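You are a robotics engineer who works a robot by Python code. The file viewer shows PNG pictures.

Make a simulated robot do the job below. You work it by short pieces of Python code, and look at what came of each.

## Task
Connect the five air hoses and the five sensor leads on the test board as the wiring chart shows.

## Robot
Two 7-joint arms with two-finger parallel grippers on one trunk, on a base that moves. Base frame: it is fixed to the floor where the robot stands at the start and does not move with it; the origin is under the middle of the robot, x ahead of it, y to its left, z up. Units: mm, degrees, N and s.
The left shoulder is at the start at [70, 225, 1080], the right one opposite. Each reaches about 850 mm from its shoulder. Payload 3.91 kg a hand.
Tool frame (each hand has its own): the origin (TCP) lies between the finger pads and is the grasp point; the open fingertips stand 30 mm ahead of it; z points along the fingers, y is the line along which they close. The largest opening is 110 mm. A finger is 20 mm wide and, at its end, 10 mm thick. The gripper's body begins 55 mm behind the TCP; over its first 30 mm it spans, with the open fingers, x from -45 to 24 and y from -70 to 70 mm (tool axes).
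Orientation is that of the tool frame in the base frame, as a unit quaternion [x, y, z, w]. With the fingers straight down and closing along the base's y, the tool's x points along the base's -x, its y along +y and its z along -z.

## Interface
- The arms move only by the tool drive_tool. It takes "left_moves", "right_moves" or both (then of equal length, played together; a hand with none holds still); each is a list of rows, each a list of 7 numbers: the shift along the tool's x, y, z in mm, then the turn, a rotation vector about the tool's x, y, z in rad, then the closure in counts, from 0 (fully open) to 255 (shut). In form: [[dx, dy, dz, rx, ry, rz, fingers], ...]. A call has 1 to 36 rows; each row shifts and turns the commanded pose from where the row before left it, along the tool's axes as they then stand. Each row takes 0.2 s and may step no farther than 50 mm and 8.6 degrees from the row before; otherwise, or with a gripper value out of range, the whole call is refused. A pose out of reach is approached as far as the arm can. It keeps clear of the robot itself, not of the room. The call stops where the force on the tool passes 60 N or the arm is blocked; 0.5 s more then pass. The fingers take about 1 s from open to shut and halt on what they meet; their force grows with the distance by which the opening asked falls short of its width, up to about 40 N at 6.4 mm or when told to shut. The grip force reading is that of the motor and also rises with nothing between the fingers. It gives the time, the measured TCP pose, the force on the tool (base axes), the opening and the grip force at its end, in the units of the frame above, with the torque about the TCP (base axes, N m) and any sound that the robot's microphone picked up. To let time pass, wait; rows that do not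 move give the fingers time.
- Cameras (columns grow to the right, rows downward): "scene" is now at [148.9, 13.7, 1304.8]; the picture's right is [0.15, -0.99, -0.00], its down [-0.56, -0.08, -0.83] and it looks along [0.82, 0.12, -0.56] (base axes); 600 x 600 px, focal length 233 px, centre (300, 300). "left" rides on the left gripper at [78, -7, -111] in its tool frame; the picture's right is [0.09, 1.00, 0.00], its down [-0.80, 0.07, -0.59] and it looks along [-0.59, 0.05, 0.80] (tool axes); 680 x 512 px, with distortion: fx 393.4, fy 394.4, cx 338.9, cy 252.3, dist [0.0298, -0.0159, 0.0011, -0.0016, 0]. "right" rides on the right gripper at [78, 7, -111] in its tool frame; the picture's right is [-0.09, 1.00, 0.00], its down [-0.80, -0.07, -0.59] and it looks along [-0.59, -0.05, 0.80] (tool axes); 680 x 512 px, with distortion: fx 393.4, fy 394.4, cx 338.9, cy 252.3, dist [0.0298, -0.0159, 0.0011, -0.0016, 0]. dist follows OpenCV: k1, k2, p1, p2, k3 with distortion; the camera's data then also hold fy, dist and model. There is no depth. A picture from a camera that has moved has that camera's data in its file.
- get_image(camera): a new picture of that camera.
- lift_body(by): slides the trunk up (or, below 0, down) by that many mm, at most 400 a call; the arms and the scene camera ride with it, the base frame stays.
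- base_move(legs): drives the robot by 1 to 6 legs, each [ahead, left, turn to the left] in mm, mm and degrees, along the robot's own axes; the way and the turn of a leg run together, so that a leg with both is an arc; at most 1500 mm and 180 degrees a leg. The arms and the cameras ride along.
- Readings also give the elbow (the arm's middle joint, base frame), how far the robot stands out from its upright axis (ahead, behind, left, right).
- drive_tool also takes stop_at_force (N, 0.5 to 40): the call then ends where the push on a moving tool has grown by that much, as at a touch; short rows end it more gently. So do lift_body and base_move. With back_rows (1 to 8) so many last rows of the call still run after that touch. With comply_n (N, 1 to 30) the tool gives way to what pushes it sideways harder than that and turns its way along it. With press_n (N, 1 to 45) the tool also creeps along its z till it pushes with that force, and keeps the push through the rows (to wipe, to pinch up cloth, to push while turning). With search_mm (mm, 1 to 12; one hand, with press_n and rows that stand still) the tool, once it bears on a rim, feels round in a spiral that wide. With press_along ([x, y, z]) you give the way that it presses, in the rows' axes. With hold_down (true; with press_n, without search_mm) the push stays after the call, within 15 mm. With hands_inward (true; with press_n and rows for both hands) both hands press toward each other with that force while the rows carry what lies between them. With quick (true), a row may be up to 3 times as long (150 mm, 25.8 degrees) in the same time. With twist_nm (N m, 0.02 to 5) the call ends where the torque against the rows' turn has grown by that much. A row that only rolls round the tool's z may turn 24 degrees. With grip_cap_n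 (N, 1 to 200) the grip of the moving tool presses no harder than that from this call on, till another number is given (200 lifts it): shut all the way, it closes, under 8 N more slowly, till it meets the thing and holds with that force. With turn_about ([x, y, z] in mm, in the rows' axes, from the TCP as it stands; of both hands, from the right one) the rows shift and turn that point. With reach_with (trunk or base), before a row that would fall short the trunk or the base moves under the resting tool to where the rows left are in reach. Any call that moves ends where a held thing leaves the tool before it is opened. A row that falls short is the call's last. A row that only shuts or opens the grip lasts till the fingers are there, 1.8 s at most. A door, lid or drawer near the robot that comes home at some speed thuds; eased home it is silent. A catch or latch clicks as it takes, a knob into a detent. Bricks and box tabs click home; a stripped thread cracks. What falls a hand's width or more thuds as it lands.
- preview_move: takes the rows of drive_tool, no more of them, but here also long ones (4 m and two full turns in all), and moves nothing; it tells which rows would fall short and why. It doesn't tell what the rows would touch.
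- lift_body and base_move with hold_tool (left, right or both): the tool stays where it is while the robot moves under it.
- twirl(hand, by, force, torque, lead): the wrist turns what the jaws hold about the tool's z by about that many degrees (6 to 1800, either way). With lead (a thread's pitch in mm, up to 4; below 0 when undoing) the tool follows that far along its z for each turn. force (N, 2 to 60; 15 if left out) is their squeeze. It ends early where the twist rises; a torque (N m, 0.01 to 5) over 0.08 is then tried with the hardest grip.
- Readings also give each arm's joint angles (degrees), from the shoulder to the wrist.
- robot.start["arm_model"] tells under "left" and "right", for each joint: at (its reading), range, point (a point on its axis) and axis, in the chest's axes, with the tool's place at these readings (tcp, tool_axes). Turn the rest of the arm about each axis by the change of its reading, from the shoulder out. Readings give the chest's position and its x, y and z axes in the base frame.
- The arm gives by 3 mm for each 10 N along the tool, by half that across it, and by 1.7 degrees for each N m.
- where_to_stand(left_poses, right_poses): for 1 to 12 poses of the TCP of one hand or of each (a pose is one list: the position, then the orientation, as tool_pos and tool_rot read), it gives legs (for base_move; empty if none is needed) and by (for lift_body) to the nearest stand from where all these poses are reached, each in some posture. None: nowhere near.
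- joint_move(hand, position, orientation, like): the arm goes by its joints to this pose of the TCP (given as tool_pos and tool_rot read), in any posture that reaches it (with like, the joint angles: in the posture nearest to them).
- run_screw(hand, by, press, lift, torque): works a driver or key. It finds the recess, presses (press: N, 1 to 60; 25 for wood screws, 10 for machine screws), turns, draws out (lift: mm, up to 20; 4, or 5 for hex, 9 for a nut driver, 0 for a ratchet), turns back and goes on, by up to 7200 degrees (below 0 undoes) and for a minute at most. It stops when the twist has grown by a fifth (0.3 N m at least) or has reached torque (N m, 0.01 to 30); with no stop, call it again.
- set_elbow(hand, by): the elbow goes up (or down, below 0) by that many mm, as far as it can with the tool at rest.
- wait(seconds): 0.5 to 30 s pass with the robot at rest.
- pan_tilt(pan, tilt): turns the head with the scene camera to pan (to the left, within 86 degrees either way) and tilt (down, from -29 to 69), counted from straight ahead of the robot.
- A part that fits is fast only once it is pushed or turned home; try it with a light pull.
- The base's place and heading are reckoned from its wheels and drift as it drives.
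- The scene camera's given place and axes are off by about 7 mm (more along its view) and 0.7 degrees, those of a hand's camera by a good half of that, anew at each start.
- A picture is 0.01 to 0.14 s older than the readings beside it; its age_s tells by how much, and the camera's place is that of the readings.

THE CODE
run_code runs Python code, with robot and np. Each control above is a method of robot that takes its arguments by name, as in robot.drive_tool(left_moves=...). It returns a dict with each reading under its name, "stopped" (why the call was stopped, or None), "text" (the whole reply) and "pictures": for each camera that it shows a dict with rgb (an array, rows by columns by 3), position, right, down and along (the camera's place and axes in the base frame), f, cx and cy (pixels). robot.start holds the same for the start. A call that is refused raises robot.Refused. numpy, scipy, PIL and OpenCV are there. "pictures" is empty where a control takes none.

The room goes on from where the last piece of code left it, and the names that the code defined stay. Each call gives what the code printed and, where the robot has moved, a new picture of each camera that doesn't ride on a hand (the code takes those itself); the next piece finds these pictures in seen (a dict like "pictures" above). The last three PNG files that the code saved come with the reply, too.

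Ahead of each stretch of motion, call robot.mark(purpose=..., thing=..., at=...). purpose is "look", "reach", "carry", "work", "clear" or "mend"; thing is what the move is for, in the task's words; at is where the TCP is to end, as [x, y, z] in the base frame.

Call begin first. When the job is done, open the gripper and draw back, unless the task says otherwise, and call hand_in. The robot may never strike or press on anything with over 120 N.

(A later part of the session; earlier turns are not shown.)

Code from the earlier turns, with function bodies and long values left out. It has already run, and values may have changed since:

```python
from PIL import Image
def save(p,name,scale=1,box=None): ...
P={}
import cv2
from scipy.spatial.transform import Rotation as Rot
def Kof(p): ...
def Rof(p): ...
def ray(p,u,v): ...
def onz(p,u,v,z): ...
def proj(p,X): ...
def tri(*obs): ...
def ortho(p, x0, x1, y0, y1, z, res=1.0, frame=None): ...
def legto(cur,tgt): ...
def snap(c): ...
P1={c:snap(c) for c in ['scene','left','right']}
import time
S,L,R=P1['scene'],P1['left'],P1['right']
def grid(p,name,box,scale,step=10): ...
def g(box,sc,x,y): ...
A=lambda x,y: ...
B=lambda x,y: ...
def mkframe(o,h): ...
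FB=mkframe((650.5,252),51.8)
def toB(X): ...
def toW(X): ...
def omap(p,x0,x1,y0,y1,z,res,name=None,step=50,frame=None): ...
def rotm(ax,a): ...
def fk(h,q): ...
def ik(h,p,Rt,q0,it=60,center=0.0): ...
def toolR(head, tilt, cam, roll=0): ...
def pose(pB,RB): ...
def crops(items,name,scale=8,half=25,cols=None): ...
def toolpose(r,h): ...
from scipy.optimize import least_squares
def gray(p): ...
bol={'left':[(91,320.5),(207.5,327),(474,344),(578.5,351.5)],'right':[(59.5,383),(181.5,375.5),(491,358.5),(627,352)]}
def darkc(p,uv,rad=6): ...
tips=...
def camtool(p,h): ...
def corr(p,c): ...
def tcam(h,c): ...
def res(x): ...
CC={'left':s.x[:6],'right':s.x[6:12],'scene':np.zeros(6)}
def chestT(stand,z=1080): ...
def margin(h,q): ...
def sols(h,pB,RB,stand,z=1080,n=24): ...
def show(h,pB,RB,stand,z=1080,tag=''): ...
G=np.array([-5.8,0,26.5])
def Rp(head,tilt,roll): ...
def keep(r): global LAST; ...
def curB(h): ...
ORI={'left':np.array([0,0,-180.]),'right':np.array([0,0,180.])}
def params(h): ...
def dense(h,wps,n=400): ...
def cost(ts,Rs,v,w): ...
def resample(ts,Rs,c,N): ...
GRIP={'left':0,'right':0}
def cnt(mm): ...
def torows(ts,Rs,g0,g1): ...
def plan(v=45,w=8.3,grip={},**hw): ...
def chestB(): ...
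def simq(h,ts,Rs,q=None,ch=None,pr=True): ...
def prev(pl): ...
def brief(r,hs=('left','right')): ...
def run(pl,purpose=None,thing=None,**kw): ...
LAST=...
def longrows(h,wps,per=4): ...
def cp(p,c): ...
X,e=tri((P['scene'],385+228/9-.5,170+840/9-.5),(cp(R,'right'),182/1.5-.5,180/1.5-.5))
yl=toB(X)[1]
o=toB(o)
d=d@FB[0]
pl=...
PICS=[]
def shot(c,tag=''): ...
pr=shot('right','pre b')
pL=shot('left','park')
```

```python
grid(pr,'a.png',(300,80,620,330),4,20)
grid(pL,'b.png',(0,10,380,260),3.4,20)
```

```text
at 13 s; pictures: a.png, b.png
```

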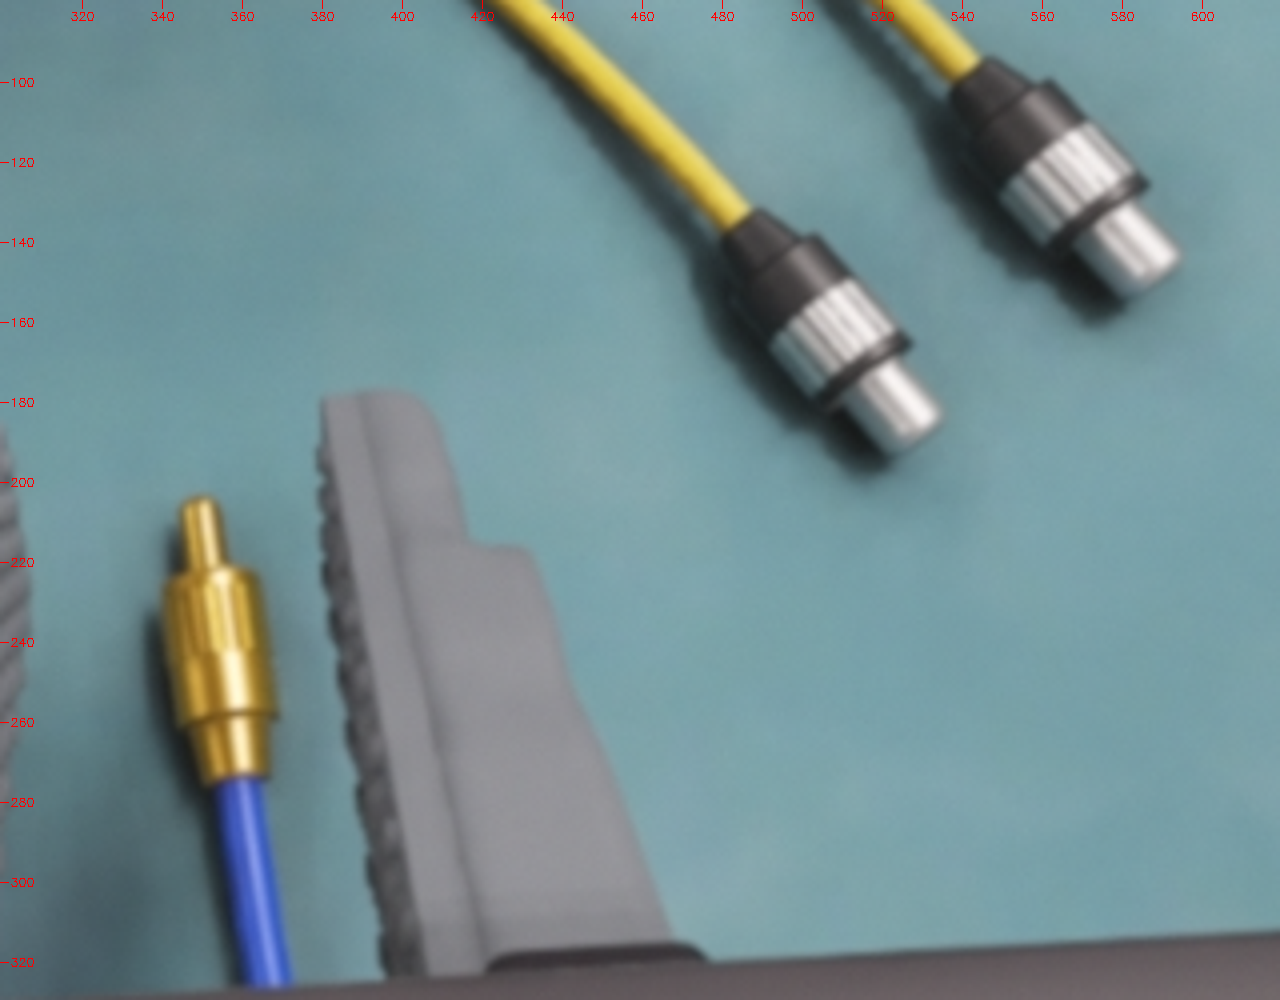

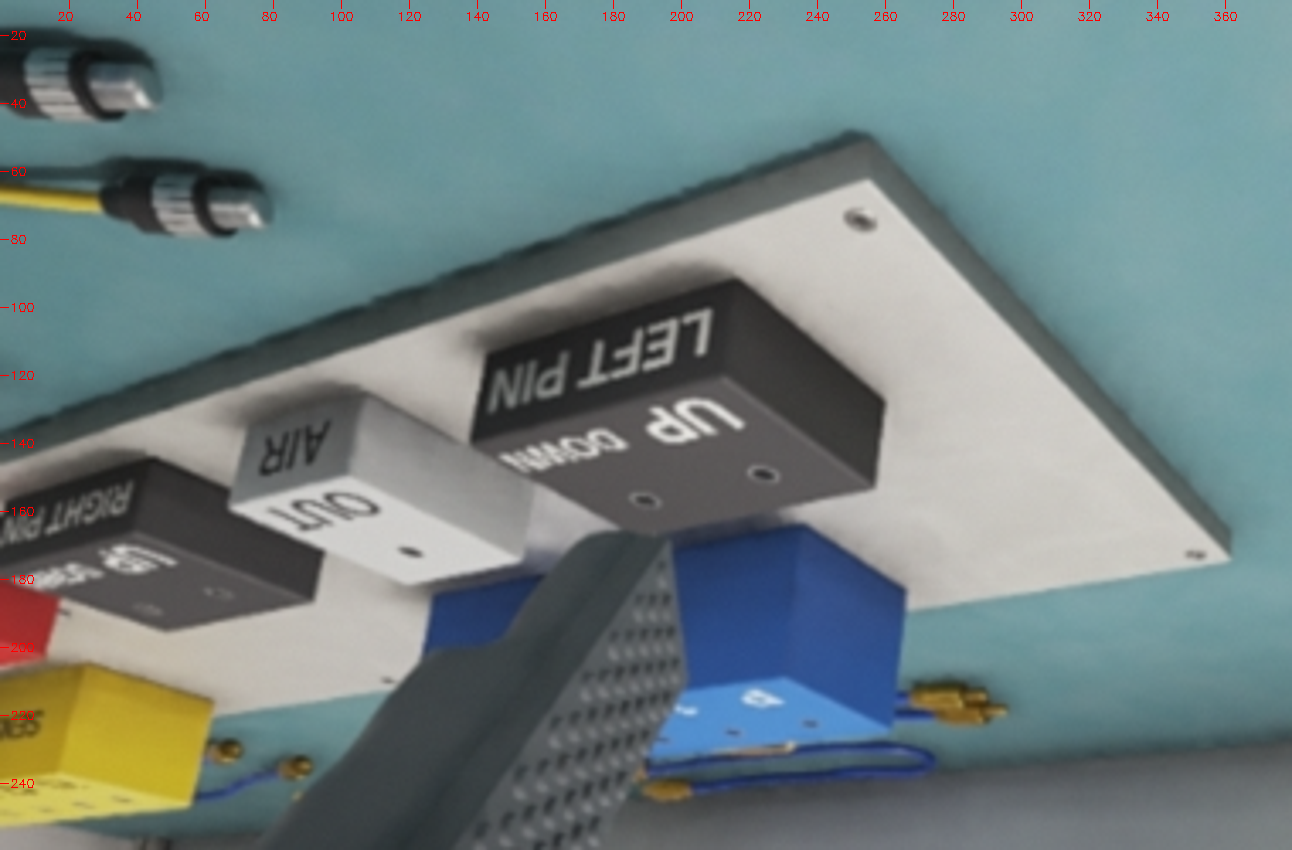

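```python
for c in P1: P1[c]=dict(P1[c]);P1[c]['cam']=c;P1[c]['FB']=FB
S,L,R=P1['scene'],P1['left'],P1['right']
C=lambda x,y:g((300,80),4,x,y);D=lambda x,y:g((0,10),3.4,x,y);E=lambda x,y:g((150,220),4,x,y);H=lambda x,y:g((0,0),1.5,x,y);Cr=lambda x,y:g((380,0),4,x,y)
OBS=[]
def add(p,sig=0.6,**kw):
    for k,uv in kw.items(): OBS.append((p,k,np.array(uv,float),sig))
add(L,0.4,LU=A(516,944),LD=A(317,932),AO=darkc(L,H(285.5,414),4),RU=darkc(L,H(97,402),3),RD=darkc(L,H(17,399),3))
add(L,tfl=A(647,804),tbl=A(610,1007),tfr=A(212,775),tbr=A(212,985),bfl=A(634,733),bfr=A(226,707),c0=A(871,690),s0=A(820,726),L1ft=A(912,363),L1nt=A(856,175),L1fj=A(1108,283),L1nj=A(1065,84),L2ft=A(190,447),L2nt=A(284,285),L2fj=A(22,353),L3rt=H(23,250),L3lt=H(95,253))
add(pr,0.8,L1nt=C(918,437),L1ft=C(1155,278),L1nj=C(737,219),L1fj=C(963,74),bt=C(199,497),bj=C(237,779))
add(pL,c0=D(871,179),s0=D(860,219),LU=D(763,474),LD=D(645,500),AO=D(411,552),RU=D(217,593),RD=D(147,609),tfl=D(726,375),tbl=D(875,488),tfr=D(471,441),bfl=D(736,279),bfr=D(486,353),L2nt=D(147,86),L2ft=D(261,208),L2fj=D(102,203),
    P=D(810,723),V1=D(733,733),c1=D(1229,560),s1=D(1196,554),mtfl=D(785,677),mtbl=D(891,727),mbfl=D(806,524),s2=D(389,681))
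add(S,0.5,LU=B(279,415),AO=B(676,415),RU=B(952,416),RD=B(1071,416),tfl=B(188,488),tbl=B(232,386),tbr=B(470,387),bfl=B(203,545),bfr=B(456,545),c0=B(52,574),s0=B(87,552),
    P=B(511,191),V1=B(601,191),V2=B(690,192),V3=B(779,192),V4=B(868,192),mtfl=B(441,249),mtbl=B(463,169),mtfr=B(930,250),mbfl=B(464,362),c1=B(212,260),s1=B(226,269),s2=B(1200,275),s3=E(852,338))
add(S,0.8,L3rt=E(724,373),L3lt=E(663,375),ct=E(852,545),dt=E(915,628),cj=E(793,567),dj=E(845,648),bt=E(63,647),bj=E(150,640),L1nt=E(138,487),L1ft=E(127,441),L2nt=E(334,446),L2ft=E(377,402))
add(R,0.8,s3=H(592,451),L3rt=H(731,401),ct=Cr(206,573),dt=Cr(100,321),cj=Cr(410,474),dj=Cr(327,219))
OBS=[o for o in OBS if not(o[0] is L and o[1] in('L3rt','L3lt'))]
add(L,0.8,L3rt=H(23,250),L3lt=H(95,253))
def toolres(x,CCx):
    out=[];bx,bz,y1,y2,fw,fz=x
    for h in ('left','right'):
        p=tcam(h,CCx[h])
        out+=list((proj(p,[[fw,-55,fz],[-fw,-55,fz],[fw,55,fz],[-fw,55,fz]])-tips[h]).ravel()/0.6)
        out+=list((proj(p,[[bx,-y2,bz],[bx,-y1,bz],[bx,y1,bz],[bx,y2,bz]])-bol[h]).ravel()/0.4)
    return out+[(fw-10)/.5,(fz-30)/.5,(bx-24)/5]
LM={};TG=np.array([23.1,-62.5,24.9,45.3,9.5,29.9])
def BA(struct,stands=None):
    global TG
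    pics=[];[pics.append(o[0]) for o in OBS if not any(o[0] is q for q in pics)]
    names=sorted({o[1] for o in OBS})
    for n in names:
        if n not in LM:
            ob=[o for o in OBS if o[1]==n]
            p=ob[0][0];F=p['FB']
            X=tri(*[(corr(o[0],CC[o[0]['cam']]),*o[2]) for o in ob])[0] if len(ob)>1 else onz(p,*ob[0][2],935)
            LM[n]=(X-F[1])@F[0]
    sts=[];[sts.append(p['FB']) for p in pics if not any(p['FB'] is q for q in sts)]
    x0=np.r_[CC['left'],CC['right'],CC['scene'],TG,np.zeros(3*len(sts)),np.zeros(6*len(pics)),np.ravel([LM[n] for n in names])]
    i1=24+3*len(sts);i2=i1+6*len(pics)
    grp=[[o for o in OBS if o[0] is p] for p in pics]
    def un(x): return dict(left=x[:6],right=x[6:12],scene=x[12:18]),dict(zip(names,x[i2:].reshape(-1,3)))
    def frame(x,k):
        F=sts[k];d=x[24+3*k:27+3*k];return (F[0]@rotm([0,0,1],np.radians(d[2])),F[1]+F[0]@[d[0],d[1],0])
    def f(x,det=False):
        c,lm=un(x);out=toolres(x[18:24],c);dd=[]
        out+=list(np.r_[c['left']/[2.5,2.5,5,.4,.4,.4],c['right']/[2.5,2.5,5,.4,.4,.4],c['scene']/[5,5,9,.7,.7,.7]])
        out+=list(x[24:i1]/np.tile([20,20,2],len(sts)))
        for j,(p,ob) in enumerate(zip(pics,grp)):
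            n=x[i1+6*j:i1+6*j+6];out+=list(n/[.8,.8,.8,.1,.1,.1])
            F=frame(x,[k for k,q in enumerate(sts) if q is p['FB']][0])
            e=np.atleast_2d(proj(corr(p,c[p['cam']]+n),np.array([lm[o[1]] for o in ob])@F[0].T+F[1]))-[o[2] for o in ob]
            out+=list((e/np.array([o[3] for o in ob])[:,None]).ravel())
            if det: print(p['cam'],p.get('tag'),'noise',n.round(2),'rms %.2f'%np.sqrt((e**2).mean()),[(o[1],ee.round(1)) for o,ee in zip(ob,e) if np.abs(ee).max()>2.2*o[3]])
        return np.r_[out,struct(lm)]
    s=least_squares(f,x0,loss='soft_l1',f_scale=2,max_nfev=15);f(s.x,True)
    c,lm=un(s.x);CC.update(c);LM.update(lm);TG=s.x[18:24]
    print('cost',s.cost,{k:v.round(2) for k,v in CC.items()},TG)
    return [frame(s.x,k) for k in range(len(sts))],sts
def struct(m):
    o=[]
    def same(ns,k,s=0.2):
        ns=[n for n in ns if n in m]
        for n in ns[1:]: o.append((m[n][k]-m[ns[0]][k])/s)
    o+= [m['c0'][0]/.1,m['c0'][1]/.1]
    same(['c0','c1'],1);same(['LU','LD','AO','RU','RD'],0);same(['LU','LD','RU','RD','AO','tfl','tbl','tfr','tbr'],2)
    same(['c0','c1','bfl','bfr','mbfl'],2);same(['s0','s1','s2','s3'],2);same(['c0','s0'],2,1.5);same(['s0','s3'],0);same(['s1','s2'],0);same(['s2','s3'],1)
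    same(['tfl','tfr','bfl','bfr'],0);same(['tbl','tbr'],0);same(['tfl','tbl','bfl'],1);same(['tfr','tbr','bfr'],1)
    V=['P','V1','V2','V3','V4'];same(V,0);same(V+['mtfl','mtbl','mtfr'],2);same(['mtfl','mtfr','mbfl'],0);same(['mtfl','mtbl','mbfl'],1)
    for i in range(3): o.append((m[V[i]][1]-2*m[V[i+1]][1]+m[V[i+2]][1])/.1)
    o.append(((m['LU'][1]-m['LD'][1])-(m['RU'][1]-m['RD'][1]))/.2)
    same(['L1ft','L1nt','L2ft','L2nt','L3rt','L3lt'],2,1.0);same(['L1ft','bt','ct','dt'],2,1.5)
    return o
t0=time.time();fr,sts=BA(struct);print(time.time()-t0)
print(fr[0][1],np.degrees(np.arctan2(fr[0][0][1,0],fr[0][0][0,0])))
for k in LM: print(k,LM[k].round(1))
```

```text
left None noise [ 0.1   0.37 -0.75  0.06 -0.04 -0.02] rms 0.97 [('RD', array([-0.3, -1. ])), ('c0', array([-2.3, -4.4])), ('L3rt', array([-0.7,  2.6]))]
right pre b noise [ 0.58  0.74 -0.32  0.03 -0.04 -0.07] rms 0.50 []
left park noise [-0.15  0.78 -0.62  0.05  0.01 -0.1 ] rms 1.82 [('c0', array([-10.9,  -1.5])), ('s0', array([1.9, 0.3])), ('c1', array([-3.2,  2.1])), ('mtbl', array([0.4, 1.8]))]
scene None noise [-0.48 -0.14  0.48  0.   -0.    0.01] rms 0.43 [('c0', array([0.7, 1.2])), ('c1', array([ 1.4, -0.3]))]
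right None noise [-0.14 -0.71  0.56 -0.11 -0.02  0.07] rms 0.93 [('s3', array([ 0.5, -2.9]))]
cost 169.5126995264819 {'left': array([ 1.43,  0.64, -1.99, -0.16, -0.15,  0.2 ]), 'right': array([-1.69, -2.51,  8.29,  0.08, -0.03,  0.07]), 'scene': array([-1.11, -0.38,  1.17,  0.14, -0.1 ,  0.32])} [ 22.94 -62.85  25.01  45.57   9.49  29.33]
1.2111096382141113
[649.72 252.13   0.  ] 52.004096643930794
AO [  63.1 -224.6  901.3]
L1fj [-89.3  25.9 870.9]
L1ft [-69.   -6.2 868.3]
L1nj [-123.4    5.3  873.7]
L1nt [-104.4  -27.2  871.4]
L2fj [ -55.6 -183.5  868.3]
L2ft [ -37.9 -150.1  866.8]
L2nt [ -73.4 -131.6  867.3]
L3lt [ -16.2 -326.4  868.5]
L3rt [ -11.7 -367.1  867. ]
LD [  63.  -117.6  901.2]
LU [ 63.1 -72.5 901.2]
P [ 177.8 -148.   932.1]
RD [  63.4 -376.9  901.3]
RU [  63.1 -331.9  901.3]
V1 [ 177.8 -185.8  932.1]
V2 [ 177.8 -223.7  932.1]
V3 [ 177.8 -261.5  932.1]
V4 [ 177.8 -299.3  932.1]
bfl [ 20.6 -47.9 873.1]
bfr [  20.8 -141.7  873.1]
bj [-197.2  -66.4  870.1]
bt [-199.9  -26.9  869.7]
c0 [ -0.4  -0.1 873.1]
c1 [216.9   0.3 873. ]
cj [-153.  -389.2  865.5]
ct [-135.5 -425.1  861. ]
dj [-197.4 -408.1  863.2]
dt [-184.1 -446.4  861.1]
mbfl [ 136.3 -124.6  873.1]
mtbl [ 197.  -124.6  932. ]
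mtfl [ 136.3 -124.6  932. ]
mtfr [ 136.3 -323.8  932.1]
s0 [ 17.5  -5.3 870.5]
s1 [210.2  -4.2 870.5]
s2 [ 210.3 -455.7  870.5]
s3 [  17.6 -455.8  870.5]
tbl [ 80.4 -47.7 901.2]
tbr [  80.4 -141.6  901.2]
tfl [ 20.7 -47.8 901. ]
tfr [  20.7 -141.6  901.1]
at 13 s; pictures: none, as the robot has not moved
```

```python
_ls=least_squares
def least_squares(f,x0,**kw):
    if 'max_nfev' in kw:
        s=_ls(f,x0,x_scale='jac',max_nfev=30,diff_step=None)
        return _ls(f,s.x,x_scale='jac',loss='soft_l1',f_scale=2,max_nfev=40)
    return _ls(f,x0,**kw)
fr,sts=BA(struct)
print(fr[0][1],np.degrees(np.arctan2(fr[0][0][1,0],fr[0][0][0,0])))
for k in LM: print(k,LM[k].round(1),end='; ')
```

```text
left None noise [ 0.5   1.11 -0.37  0.05 -0.03  0.01] rms 0.31 []
right pre b noise [ 0.32  1.25  0.29  0.07 -0.01 -0.03] rms 0.23 []
left park noise [ 0.11  0.17  0.07  0.02 -0.04 -0.02] rms 0.43 []
scene None noise [ 0.01 -0.08  0.01  0.01  0.    0.01] rms 0.29 []
right None noise [ 0.24 -1.42 -0.17 -0.12 -0.04  0.05] rms 0.27 []
cost 41.51616306933919 {'left': array([ 1.3 ,  0.94, -1.62, -0.34, -0.21,  0.23]), 'right': array([-1.63, -2.3 ,  8.66, -0.06, -0.01,  0.08]), 'scene': array([ 0.42, -3.33,  1.41,  0.45,  0.08,  0.53])} [ 22.58 -62.5   25.04  45.63   9.47  29.62]
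[648.99 259.57   0.  ] 52.51809573839282
AO [  56.7 -230.   899.8]; L1fj [-91.7  25.8 863. ]; L1ft [-73.5  -9.4 865.3]; L1nj [-126.6    5.7  864. ]; L1nt [-108.3  -29.3  865.2]; L2fj [ -62.1 -187.6  867.4]; L2ft [ -43.8 -154.8  865. ]; L2nt [ -79.2 -136.   865.6]; L3lt [ -22.9 -332.6  865.3]; L3rt [ -20.8 -371.7  865.2]; LD [  56.7 -122.7  899.8]; LU [ 56.7 -77.4 899.7]; P [ 172.1 -154.6  929.3]; RD [  56.8 -383.1  899.7]; RU [  56.6 -338.   899.7]; V1 [ 172.1 -192.3  929.3]; V2 [ 172.1 -230.   929.3]; V3 [ 172.1 -267.7  929.3]; V4 [ 172.1 -305.3  929.3]; bfl [ 15.2 -52.8 871. ]; bfr [  15.2 -146.8  870.9]; bj [-203.6  -69.3  866.5]; bt [-205.9  -29.   865.1]; c0 [  0.    0.  870.9]; c1 [207.8  -0.  870.9]; cj [-164.9 -393.6  869.6]; ct [-148.1 -429.2  865.1]; dj [-209.  -412.1  868.3]; dt [-196.2 -449.8  865.4]; mbfl [ 130.3 -130.2  870.9]; mtbl [ 189.2 -130.2  929.2]; mtfl [ 130.3 -130.2  929.2]; mtfr [ 130.3 -330.   929.3]; s0 [ 10.4 -10.2 870.2]; s1 [200.8  -9.9 870.2]; s2 [ 200.8 -460.7  870.1]; s3 [  10.4 -460.7  870.1]; tbl [ 75.  -52.7 899.7]; tbr [  75.  -146.8  899.7]; tfl [ 15.2 -52.7 899.6]; tfr [  15.2 -146.8  899.6];
at 13 s; pictures: none, as the robot has not moved
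```

```python
def adopt(fr,sts):
    global FB
    allp=PICS+list(P1.values())
    for n,o in zip(fr,sts):
        for p in allp:
            if p['FB'] is o: p['FB']=n
        if FB is o: FB=n
adopt(fr,sts)
def camB(p):
    q=corr(p,CC[p['cam']]);F=p['FB'];q['position']=(q['position']-F[1])@F[0]
    for k in('right','down','along'): q[k]=q[k]@F[0]
    return q
def toolB(p):
    t,Rt=camtool(p,p['cam']);F=p['FB'];return (t-F[1])@F[0],F[0].T@Rt
for p in (pr,pL):
    h=p['cam'];t,Rt=toolB(p);t2,R2=curB(h);Rc,tc=chestB();x,Rm,_,_=fk(h,LAST[h+'_joint angles'])
    print(h,'cam',t,'read',t2,'fk',Rc@x+tc,np.degrees(Rot.from_matrix(Rt.T@R2).as_rotvec()), 'cmd',toB(toW(pl[h]['ts'][-1])))
q=camB(pr)
tip=onz(q,*C(199,497),865.3);sh=onz(q,*C(210,569),865.6);re=onz(q,*C(228,716),866.2);jn=onz(q,*C(237,779),866.5)
print(tip,sh,re,jn,np.linalg.norm(tip-sh),np.linalg.norm(re-sh),np.linalg.norm(jn-sh));d=tip-jn;print(np.degrees(np.arctan2(d[1],d[0])))
```

```text
right cam [-208.    -74.14  949.3 ] read [-208.54  -74.74  948.1 ] fk [-212.43  -76.27  950.14] [ 0.04 -0.21  0.07] cmd [-200.    -71.57  946.48]
left cam [ -82.19  123.47 1045.75] read [ -80.29  121.02 1047.  ] fk [ -85.3   120.96 1048.3 ] [ 0.07 -0.07 -0.04] cmd [ -78.6   125.74 1046.57]
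[-206.12  -27.41  865.3 ] [-205.33  -38.11  865.6 ] [-204.39  -59.07  866.2 ] [-203.83  -67.75  866.5 ] 10.726761762798319 20.993308122601313 29.695557612268555
93.2434543213908
at 13 s; pictures: none, as the robot has not moved
```

```python
OVR={}
_curB=curB
def curB(h):
    if h in OVR and OVR[h][0] is LAST: return OVR[h][1],OVR[h][2]
    return _curB(h)
def use(p,zavg=True):
    h=p['cam'];t,Rt=toolB(p);t2,R2=_curB(h)
    if zavg: t[2]=(t[2]+t2[2])/2
    OVR[h]=(LAST,t,Rt)
def dirv(a): return np.array([np.cos(np.radians(a)),np.sin(np.radians(a)),0])
def wrow(h,d,g=None,RB=None):
    RB=curB(h)[1] if RB is None else RB
    return [*map(float,RB.T@np.array(d,float)),0,0,0,GRIP[h] if g is None else g]
use(pr)
gp=sh-15*dirv(93.2)
pl=plan(v=25,right=[[gp[0],gp[1],890,93.2,50,0],[gp[0],gp[1],871,93.2,50,0]])
r=run(pl,'reach','air hose 1, first plug')
p2=shot('right','low b')
rows=[wrow('right',[0,0,-1.5]) for i in range(7)]
r=keep(robot.drive_tool(right_moves=rows,stop_at_force=2.5));brief(r,['right'])
p3=shot('right','touch b');print(toolB(p2)[0]+toolB(p2)[1]@G,toolB(p3)[0]+toolB(p3)[1]@G)
grid(p3,'a.png',(260,100,440,330),4,20)
```

```text
t 14.0 stopped None right joints allow a turn about the tool's z of: [290.0, -100.0]
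  right G [-204.1  -53.7  869.    93.2   49.9   -0.2] F [0.9 0.4 0.3] w 28.5 gf 0.1 q [ 121    1 -126  104    1    8  -69] elb [-254. -509. 1223.]
t 15.5 stopped stopped in row 5 (right hand): the force on the tool changed by as much as was asked; the commanded pose now lies on the row's line, as far along as the tool got right joints allow a turn about the tool's z of: [290.0, -100.0] stopped in row 5 (right hand): the force on the tool changed by as much as was asked; the commanded pose now lies on the row's line, as far along as the tool got
  right G [-205.5  -53.5  865.7   93.2   50.    -0.1] F [0.2 0.4 0.5] w 28.5 gf 0.1 q [ 120    1 -126  104    1    8  -69] elb [-253. -505. 1220.]
[-203.16  -54.72  871.19] [-204.73  -56.07  867.37]
at 16 s; pictures: scene, a.png
```

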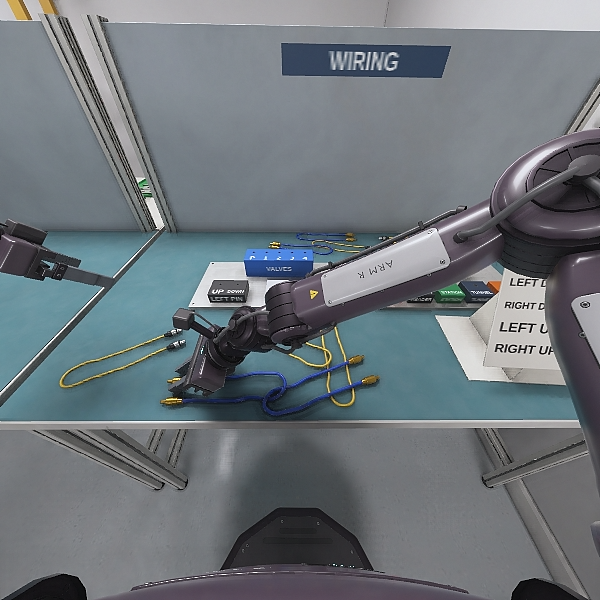

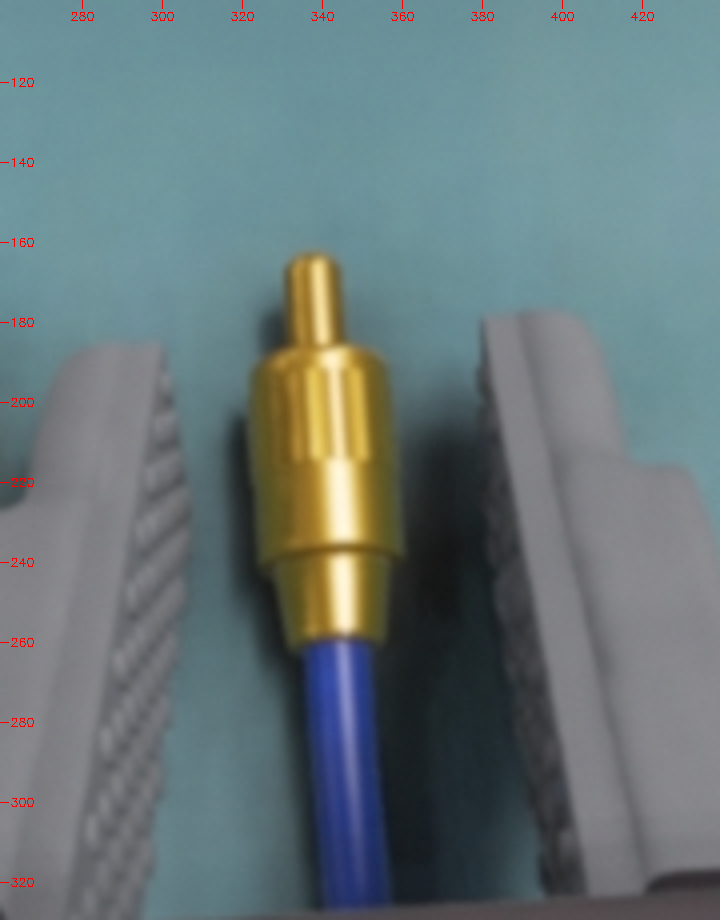

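```python
def grip(h,c,**kw):
    GRIP[h]=c;r=keep(robot.drive_tool(**{h+'_moves':[[0,0,0,0,0,0,c]]},**kw));brief(r,[h]);return r
r=grip('right',255)
p4=shot('right','held b on table')
g0=params('right')
pl=plan(v=35,right=[[g0[0],g0[1]-8,g0[2]+35,92,50,0],[-185,-110,990,80,48,35]])
r=run(pl,'carry','air hose 1, first plug')
p5=shot('right','held b lifted');pS=shot('scene')
crops([(p4,(342,210)),(p5,(342,210))],'a.png',4,70)
save(pS,'b.png',3,(130,260,400,430))
```

```text
t 16.3 stopped None right joints allow a turn about the tool's z of: [290.0, -100.0]
  right G [-204.2  -53.3  865.7   93.3   50.     0. ] F [-0.7  0.3  0.8] w 12.6 gf 40.0 q [ 120    1 -126  104    1    8  -69] elb [-253. -504. 1222.]
t 18.4 stopped None right joints allow a turn about the tool's z of: [210.0, -170.0]
  right G [-185.9 -110.6  989.9   79.3   47.9   34.9] F [-0.2 -0.5 -1. ] w 12.6 gf 40.0 q [ 133   18 -113  114  -18   12  -21] elb [-297. -591. 1274.]
at 20 s; pictures: scene, a.png, b.png
```

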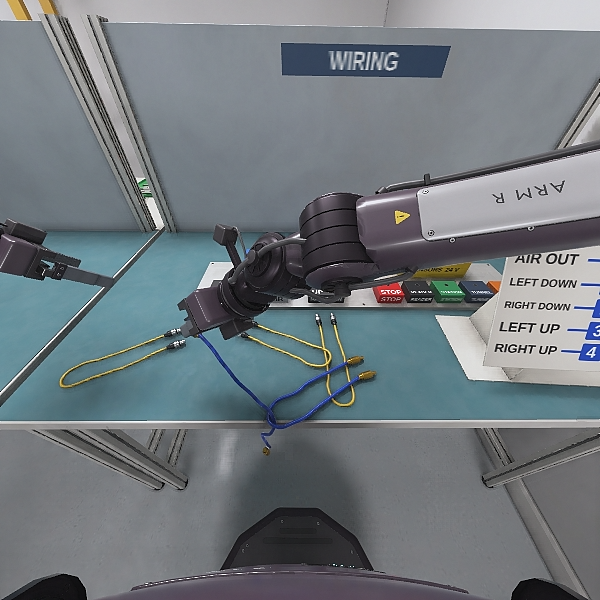

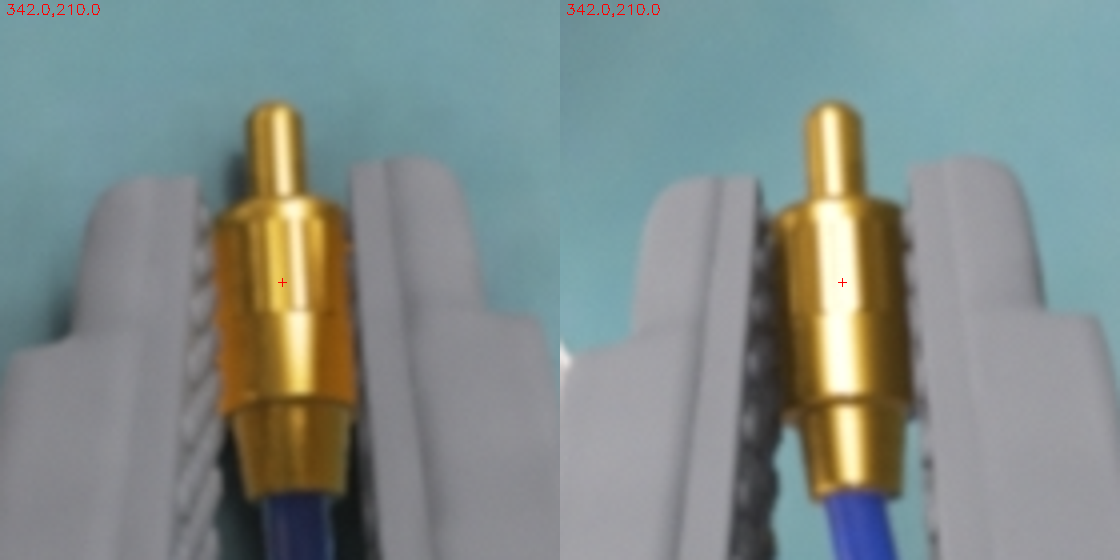

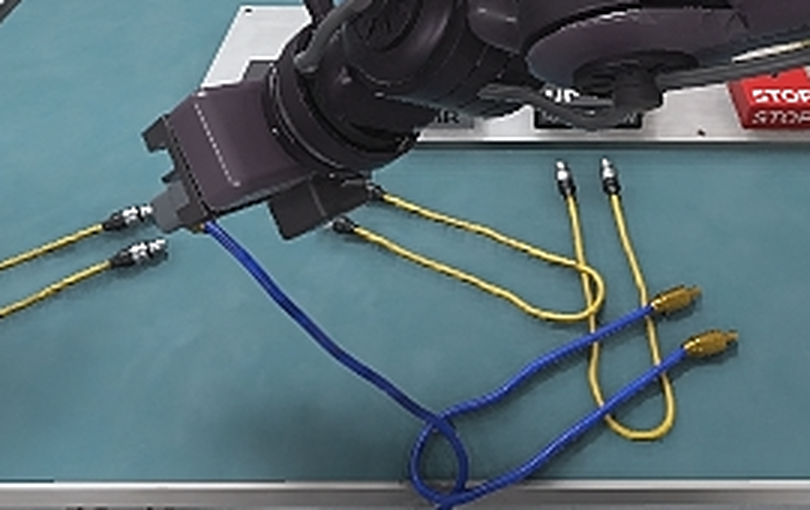

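```python
grid(pS,'a.png',(190,320,390,470),6,20);save(p5,'b.png',1.3)
```

```text
at 20 s; pictures: a.png, b.png
```

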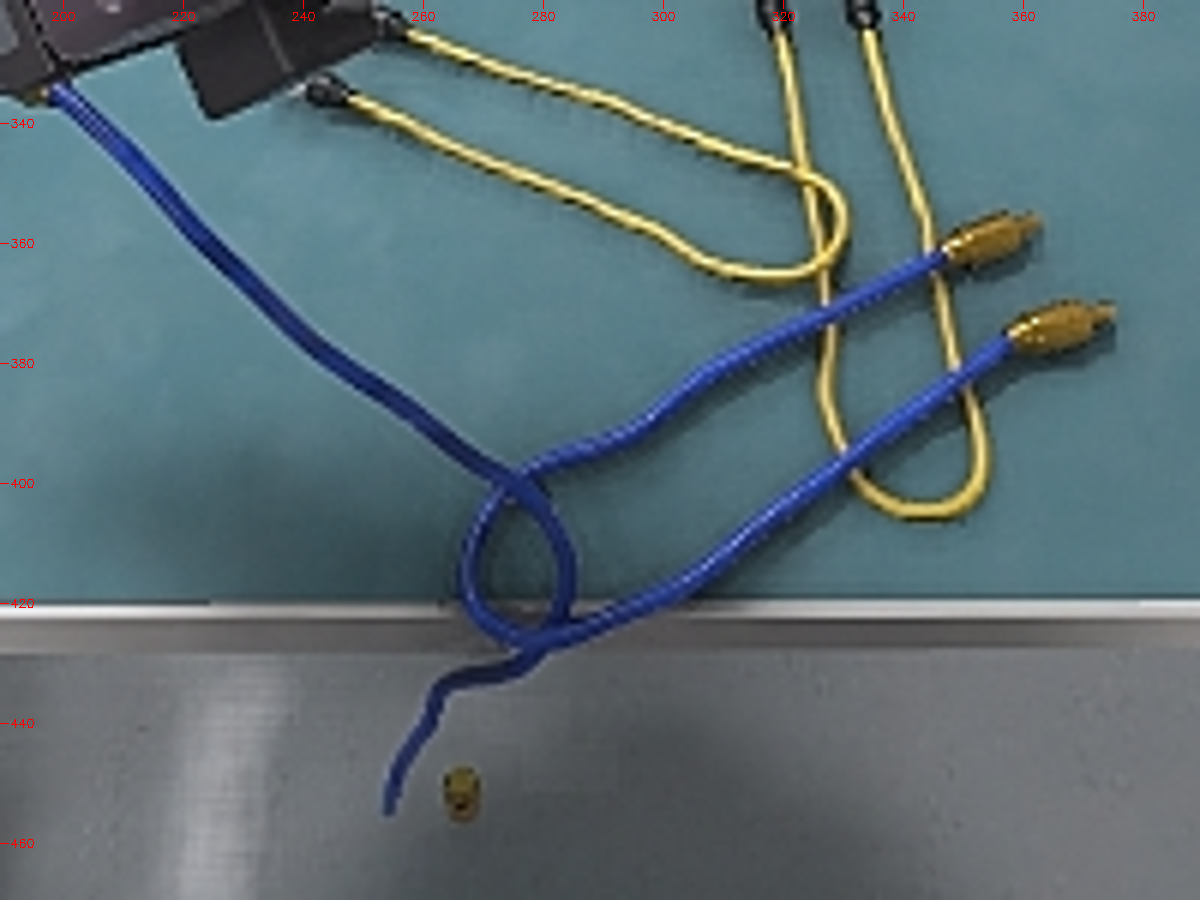

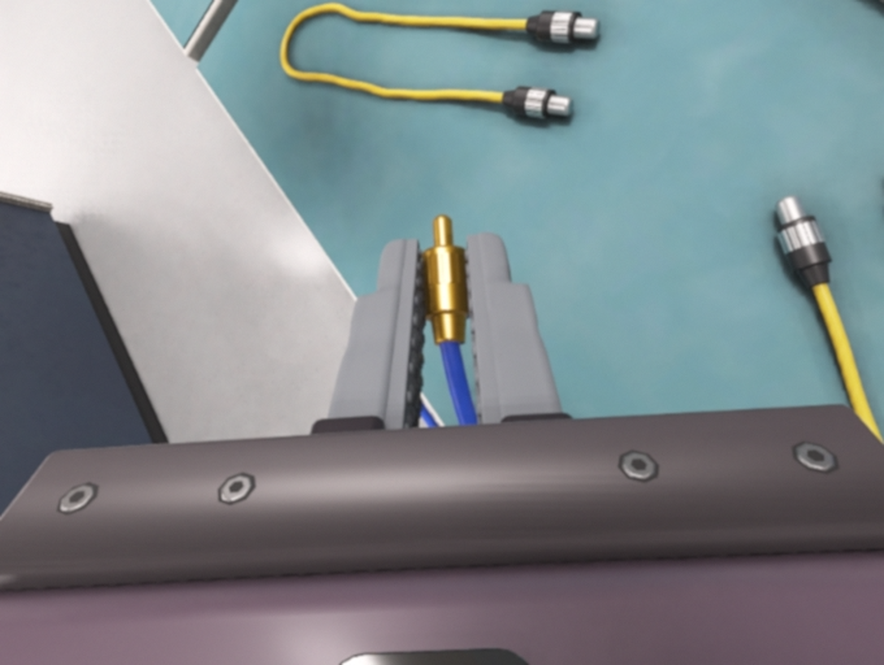

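```python
r=keep(robot.wait(seconds=2));brief(r,['right'])
a1=snap('scene');a2=snap('scene')
crops([(seen['scene'],(265,435)),(a1,(265,435)),(a2,(265,435))],'a.png',5,40)
```

```text
t 24.6 stopped None
  right G [-185.9 -110.2  990.2   79.4   48.    34.8] F [-0.1  1.1 -0.9] w 12.6 gf 39.5 q [ 133   18 -113  114  -18   12  -21] elb [-297. -591. 1274.]
at 26 s; pictures: scene, a.png
```

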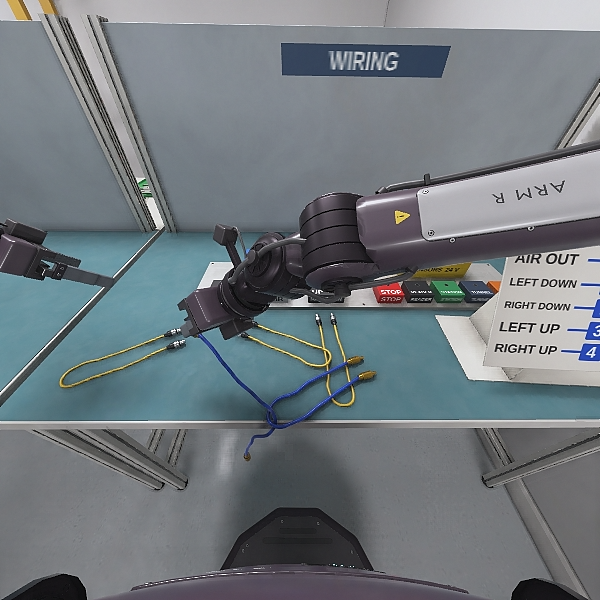

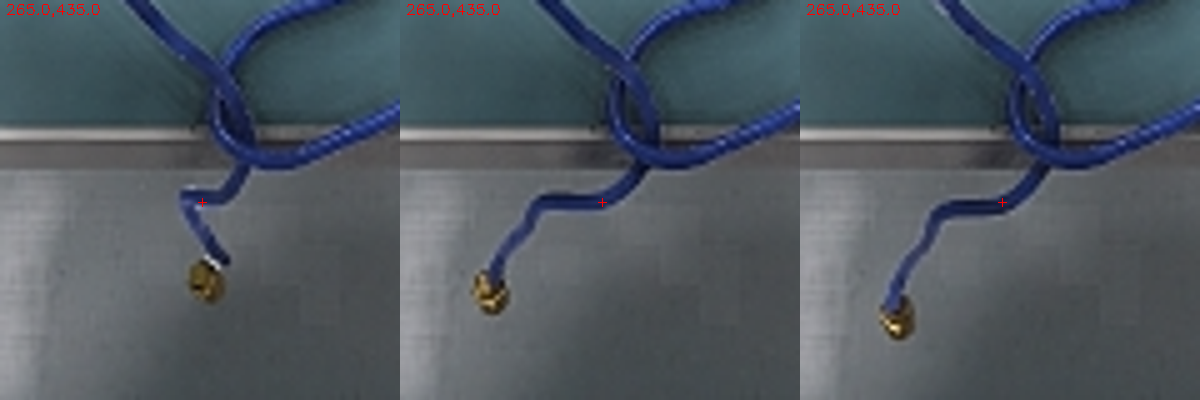

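```python
HOLE={k:LM[k].copy() for k in ['LU','LD','AO','RU','RD','P','V1','V2','V3','V4']}
h4=HOLE['V4']
pl=plan(v=28,w=8,right=[[-60,-170,1000,60,46,55],[90,-265,1010,35,42,135],[h4[0]-4,h4[1],h4[2]+60,20,40,180],[h4[0],h4[1],h4[2]+36,20,40,180]])
prev(pl)
pl['left']=dict(rows=[[0,0,0,0,0,0,cnt(28)]]*len(pl['right']['rows']),end=np.r_[0,0,0,ORI['left']],ts=None)
r=run(pl,'carry','air hose 1, first plug')
p6=shot('right','hover V4');pL=shot('left');pS=shot('scene')
save(p6,'a.png',1.5);save(pL,'b.png',3,(0,100,340,300));save(pS,'c.png',3,(130,230,430,460))
```

```text
27 rows; every row is in reach
t 32.3 stopped None left joints allow a turn about the tool's z of: [250.0, -90.0] right joints allow a turn about the tool's z of: [190.0, -320.0]
  right G [ 173.7 -304.7  963.9   20.3   40.   180.3] F [-0.1 -0.5  0.3] w 12.6 gf 40.4 q [105  11 -98  56 -58  -2 116] elb [-226. -554. 1156.]
  left G [ -61.6  110.2 1030.5  -30.9   40.  -180.4] F [-0.9 -0.5 -0.4] w 28.7 gf 0.0 q [ 150   86 -119  101  -80   19   81] elb [-481.  233. 1106.]
at 32 s; pictures: scene, a.png, b.png, c.png
```

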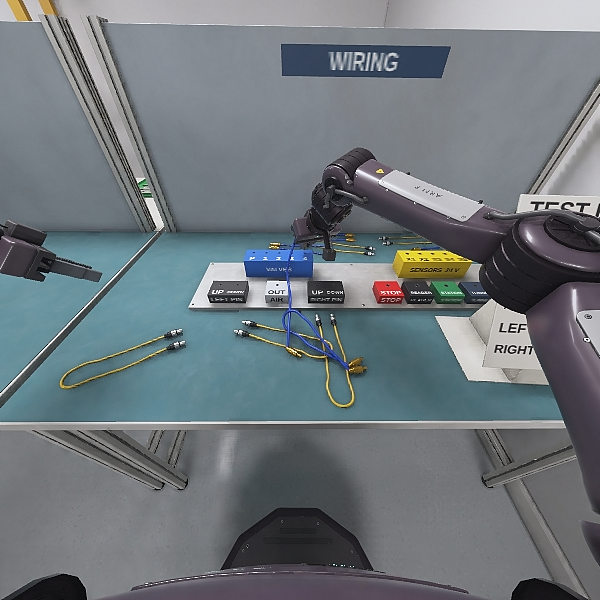

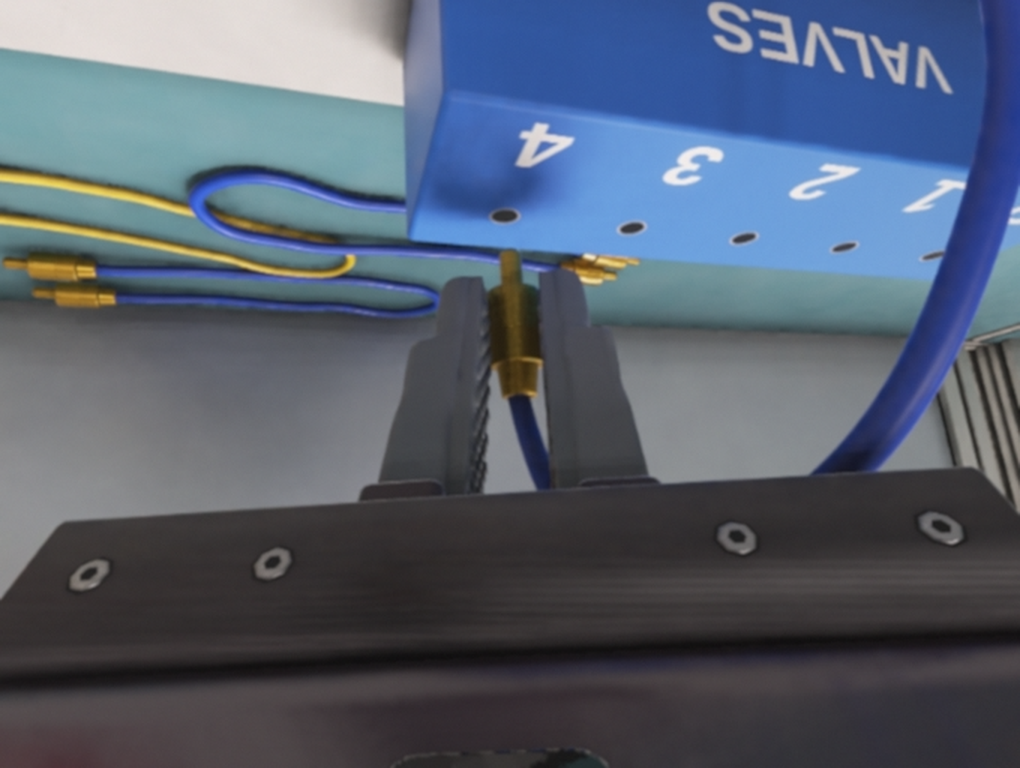

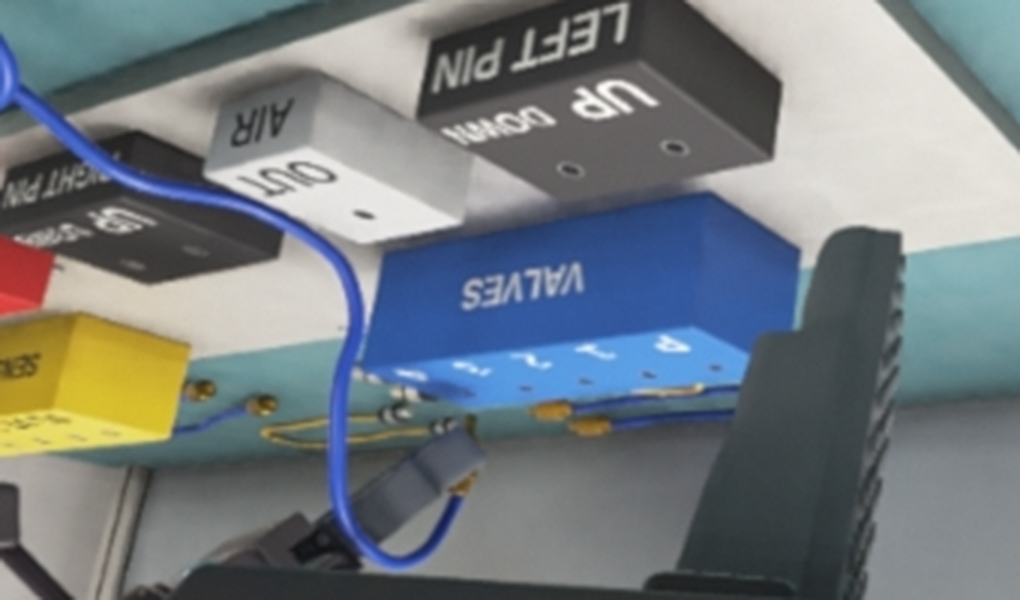

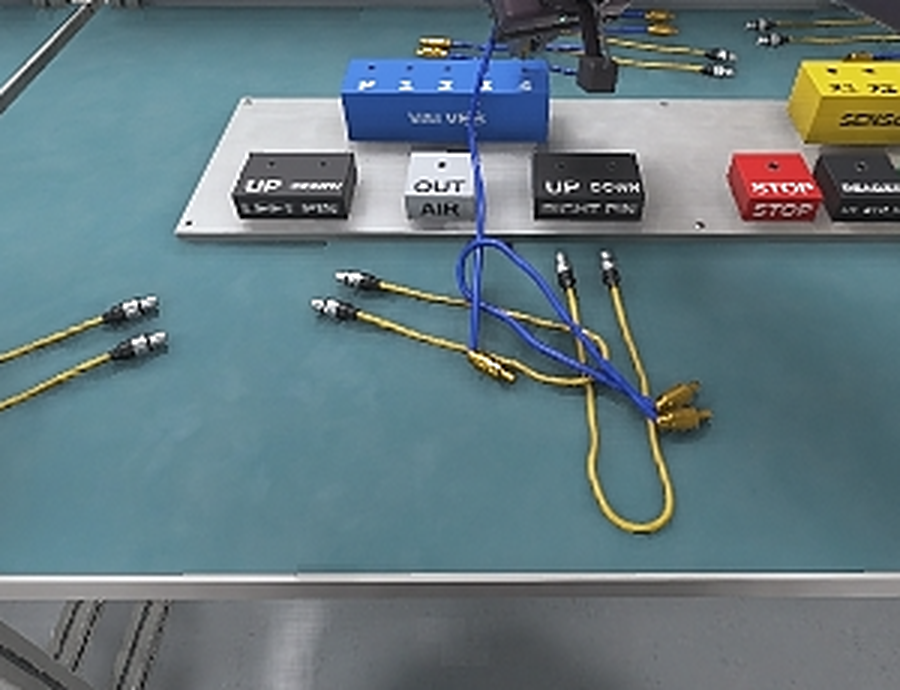

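```python
def crops(items,name,scale=8,half=25,cols=None,gam=1.0,mark=True,hv=None):
    ims=[];hv=hv or half
    for it in items:
        p,(u,v)=it[:2]
        u0,v0=int(round(u))-half,int(round(v))-hv
        im=Image.fromarray(np.asarray(p['rgb']).astype(np.uint8)).crop((u0,v0,u0+2*half,v0+2*hv))
        a=np.array(im.resize((2*half*scale,2*hv*scale),Image.BICUBIC))
        if gam!=1: a=(255*(a/255.)**gam).astype(np.uint8)
        if mark: cv2.drawMarker(a,(int((u-u0+.5)*scale),int((v-v0+.5)*scale)),(255,0,0),cv2.MARKER_CROSS,9,1)
        if len(it)>2:
            for pt in np.atleast_2d(it[2]): cv2.circle(a,(int((pt[0]-u0+.5)*scale),int((pt[1]-v0+.5)*scale)),1,(255,0,0),-1)
        cv2.putText(a,'%d,%d'%(u0,v0),(5,14),0,0.5,(255,0,0),1)
        ims.append(a)
    cols=cols or min(4,len(ims))
    while len(ims)%cols: ims.append(np.zeros_like(ims[0]))
    Image.fromarray(np.vstack([np.hstack(ims[i:i+cols]) for i in range(0,len(ims),cols)])).save(name)
crops([(p3,(342,205)),(p5,(342,205)),(p6,(342,205))],'a.png',7,30,gam=0.7,mark=False,hv=72)
crops([(pL,(152,250))],'b.png',14,28,gam=0.6,mark=False)
```

```text
at 32 s; pictures: a.png, b.png
```

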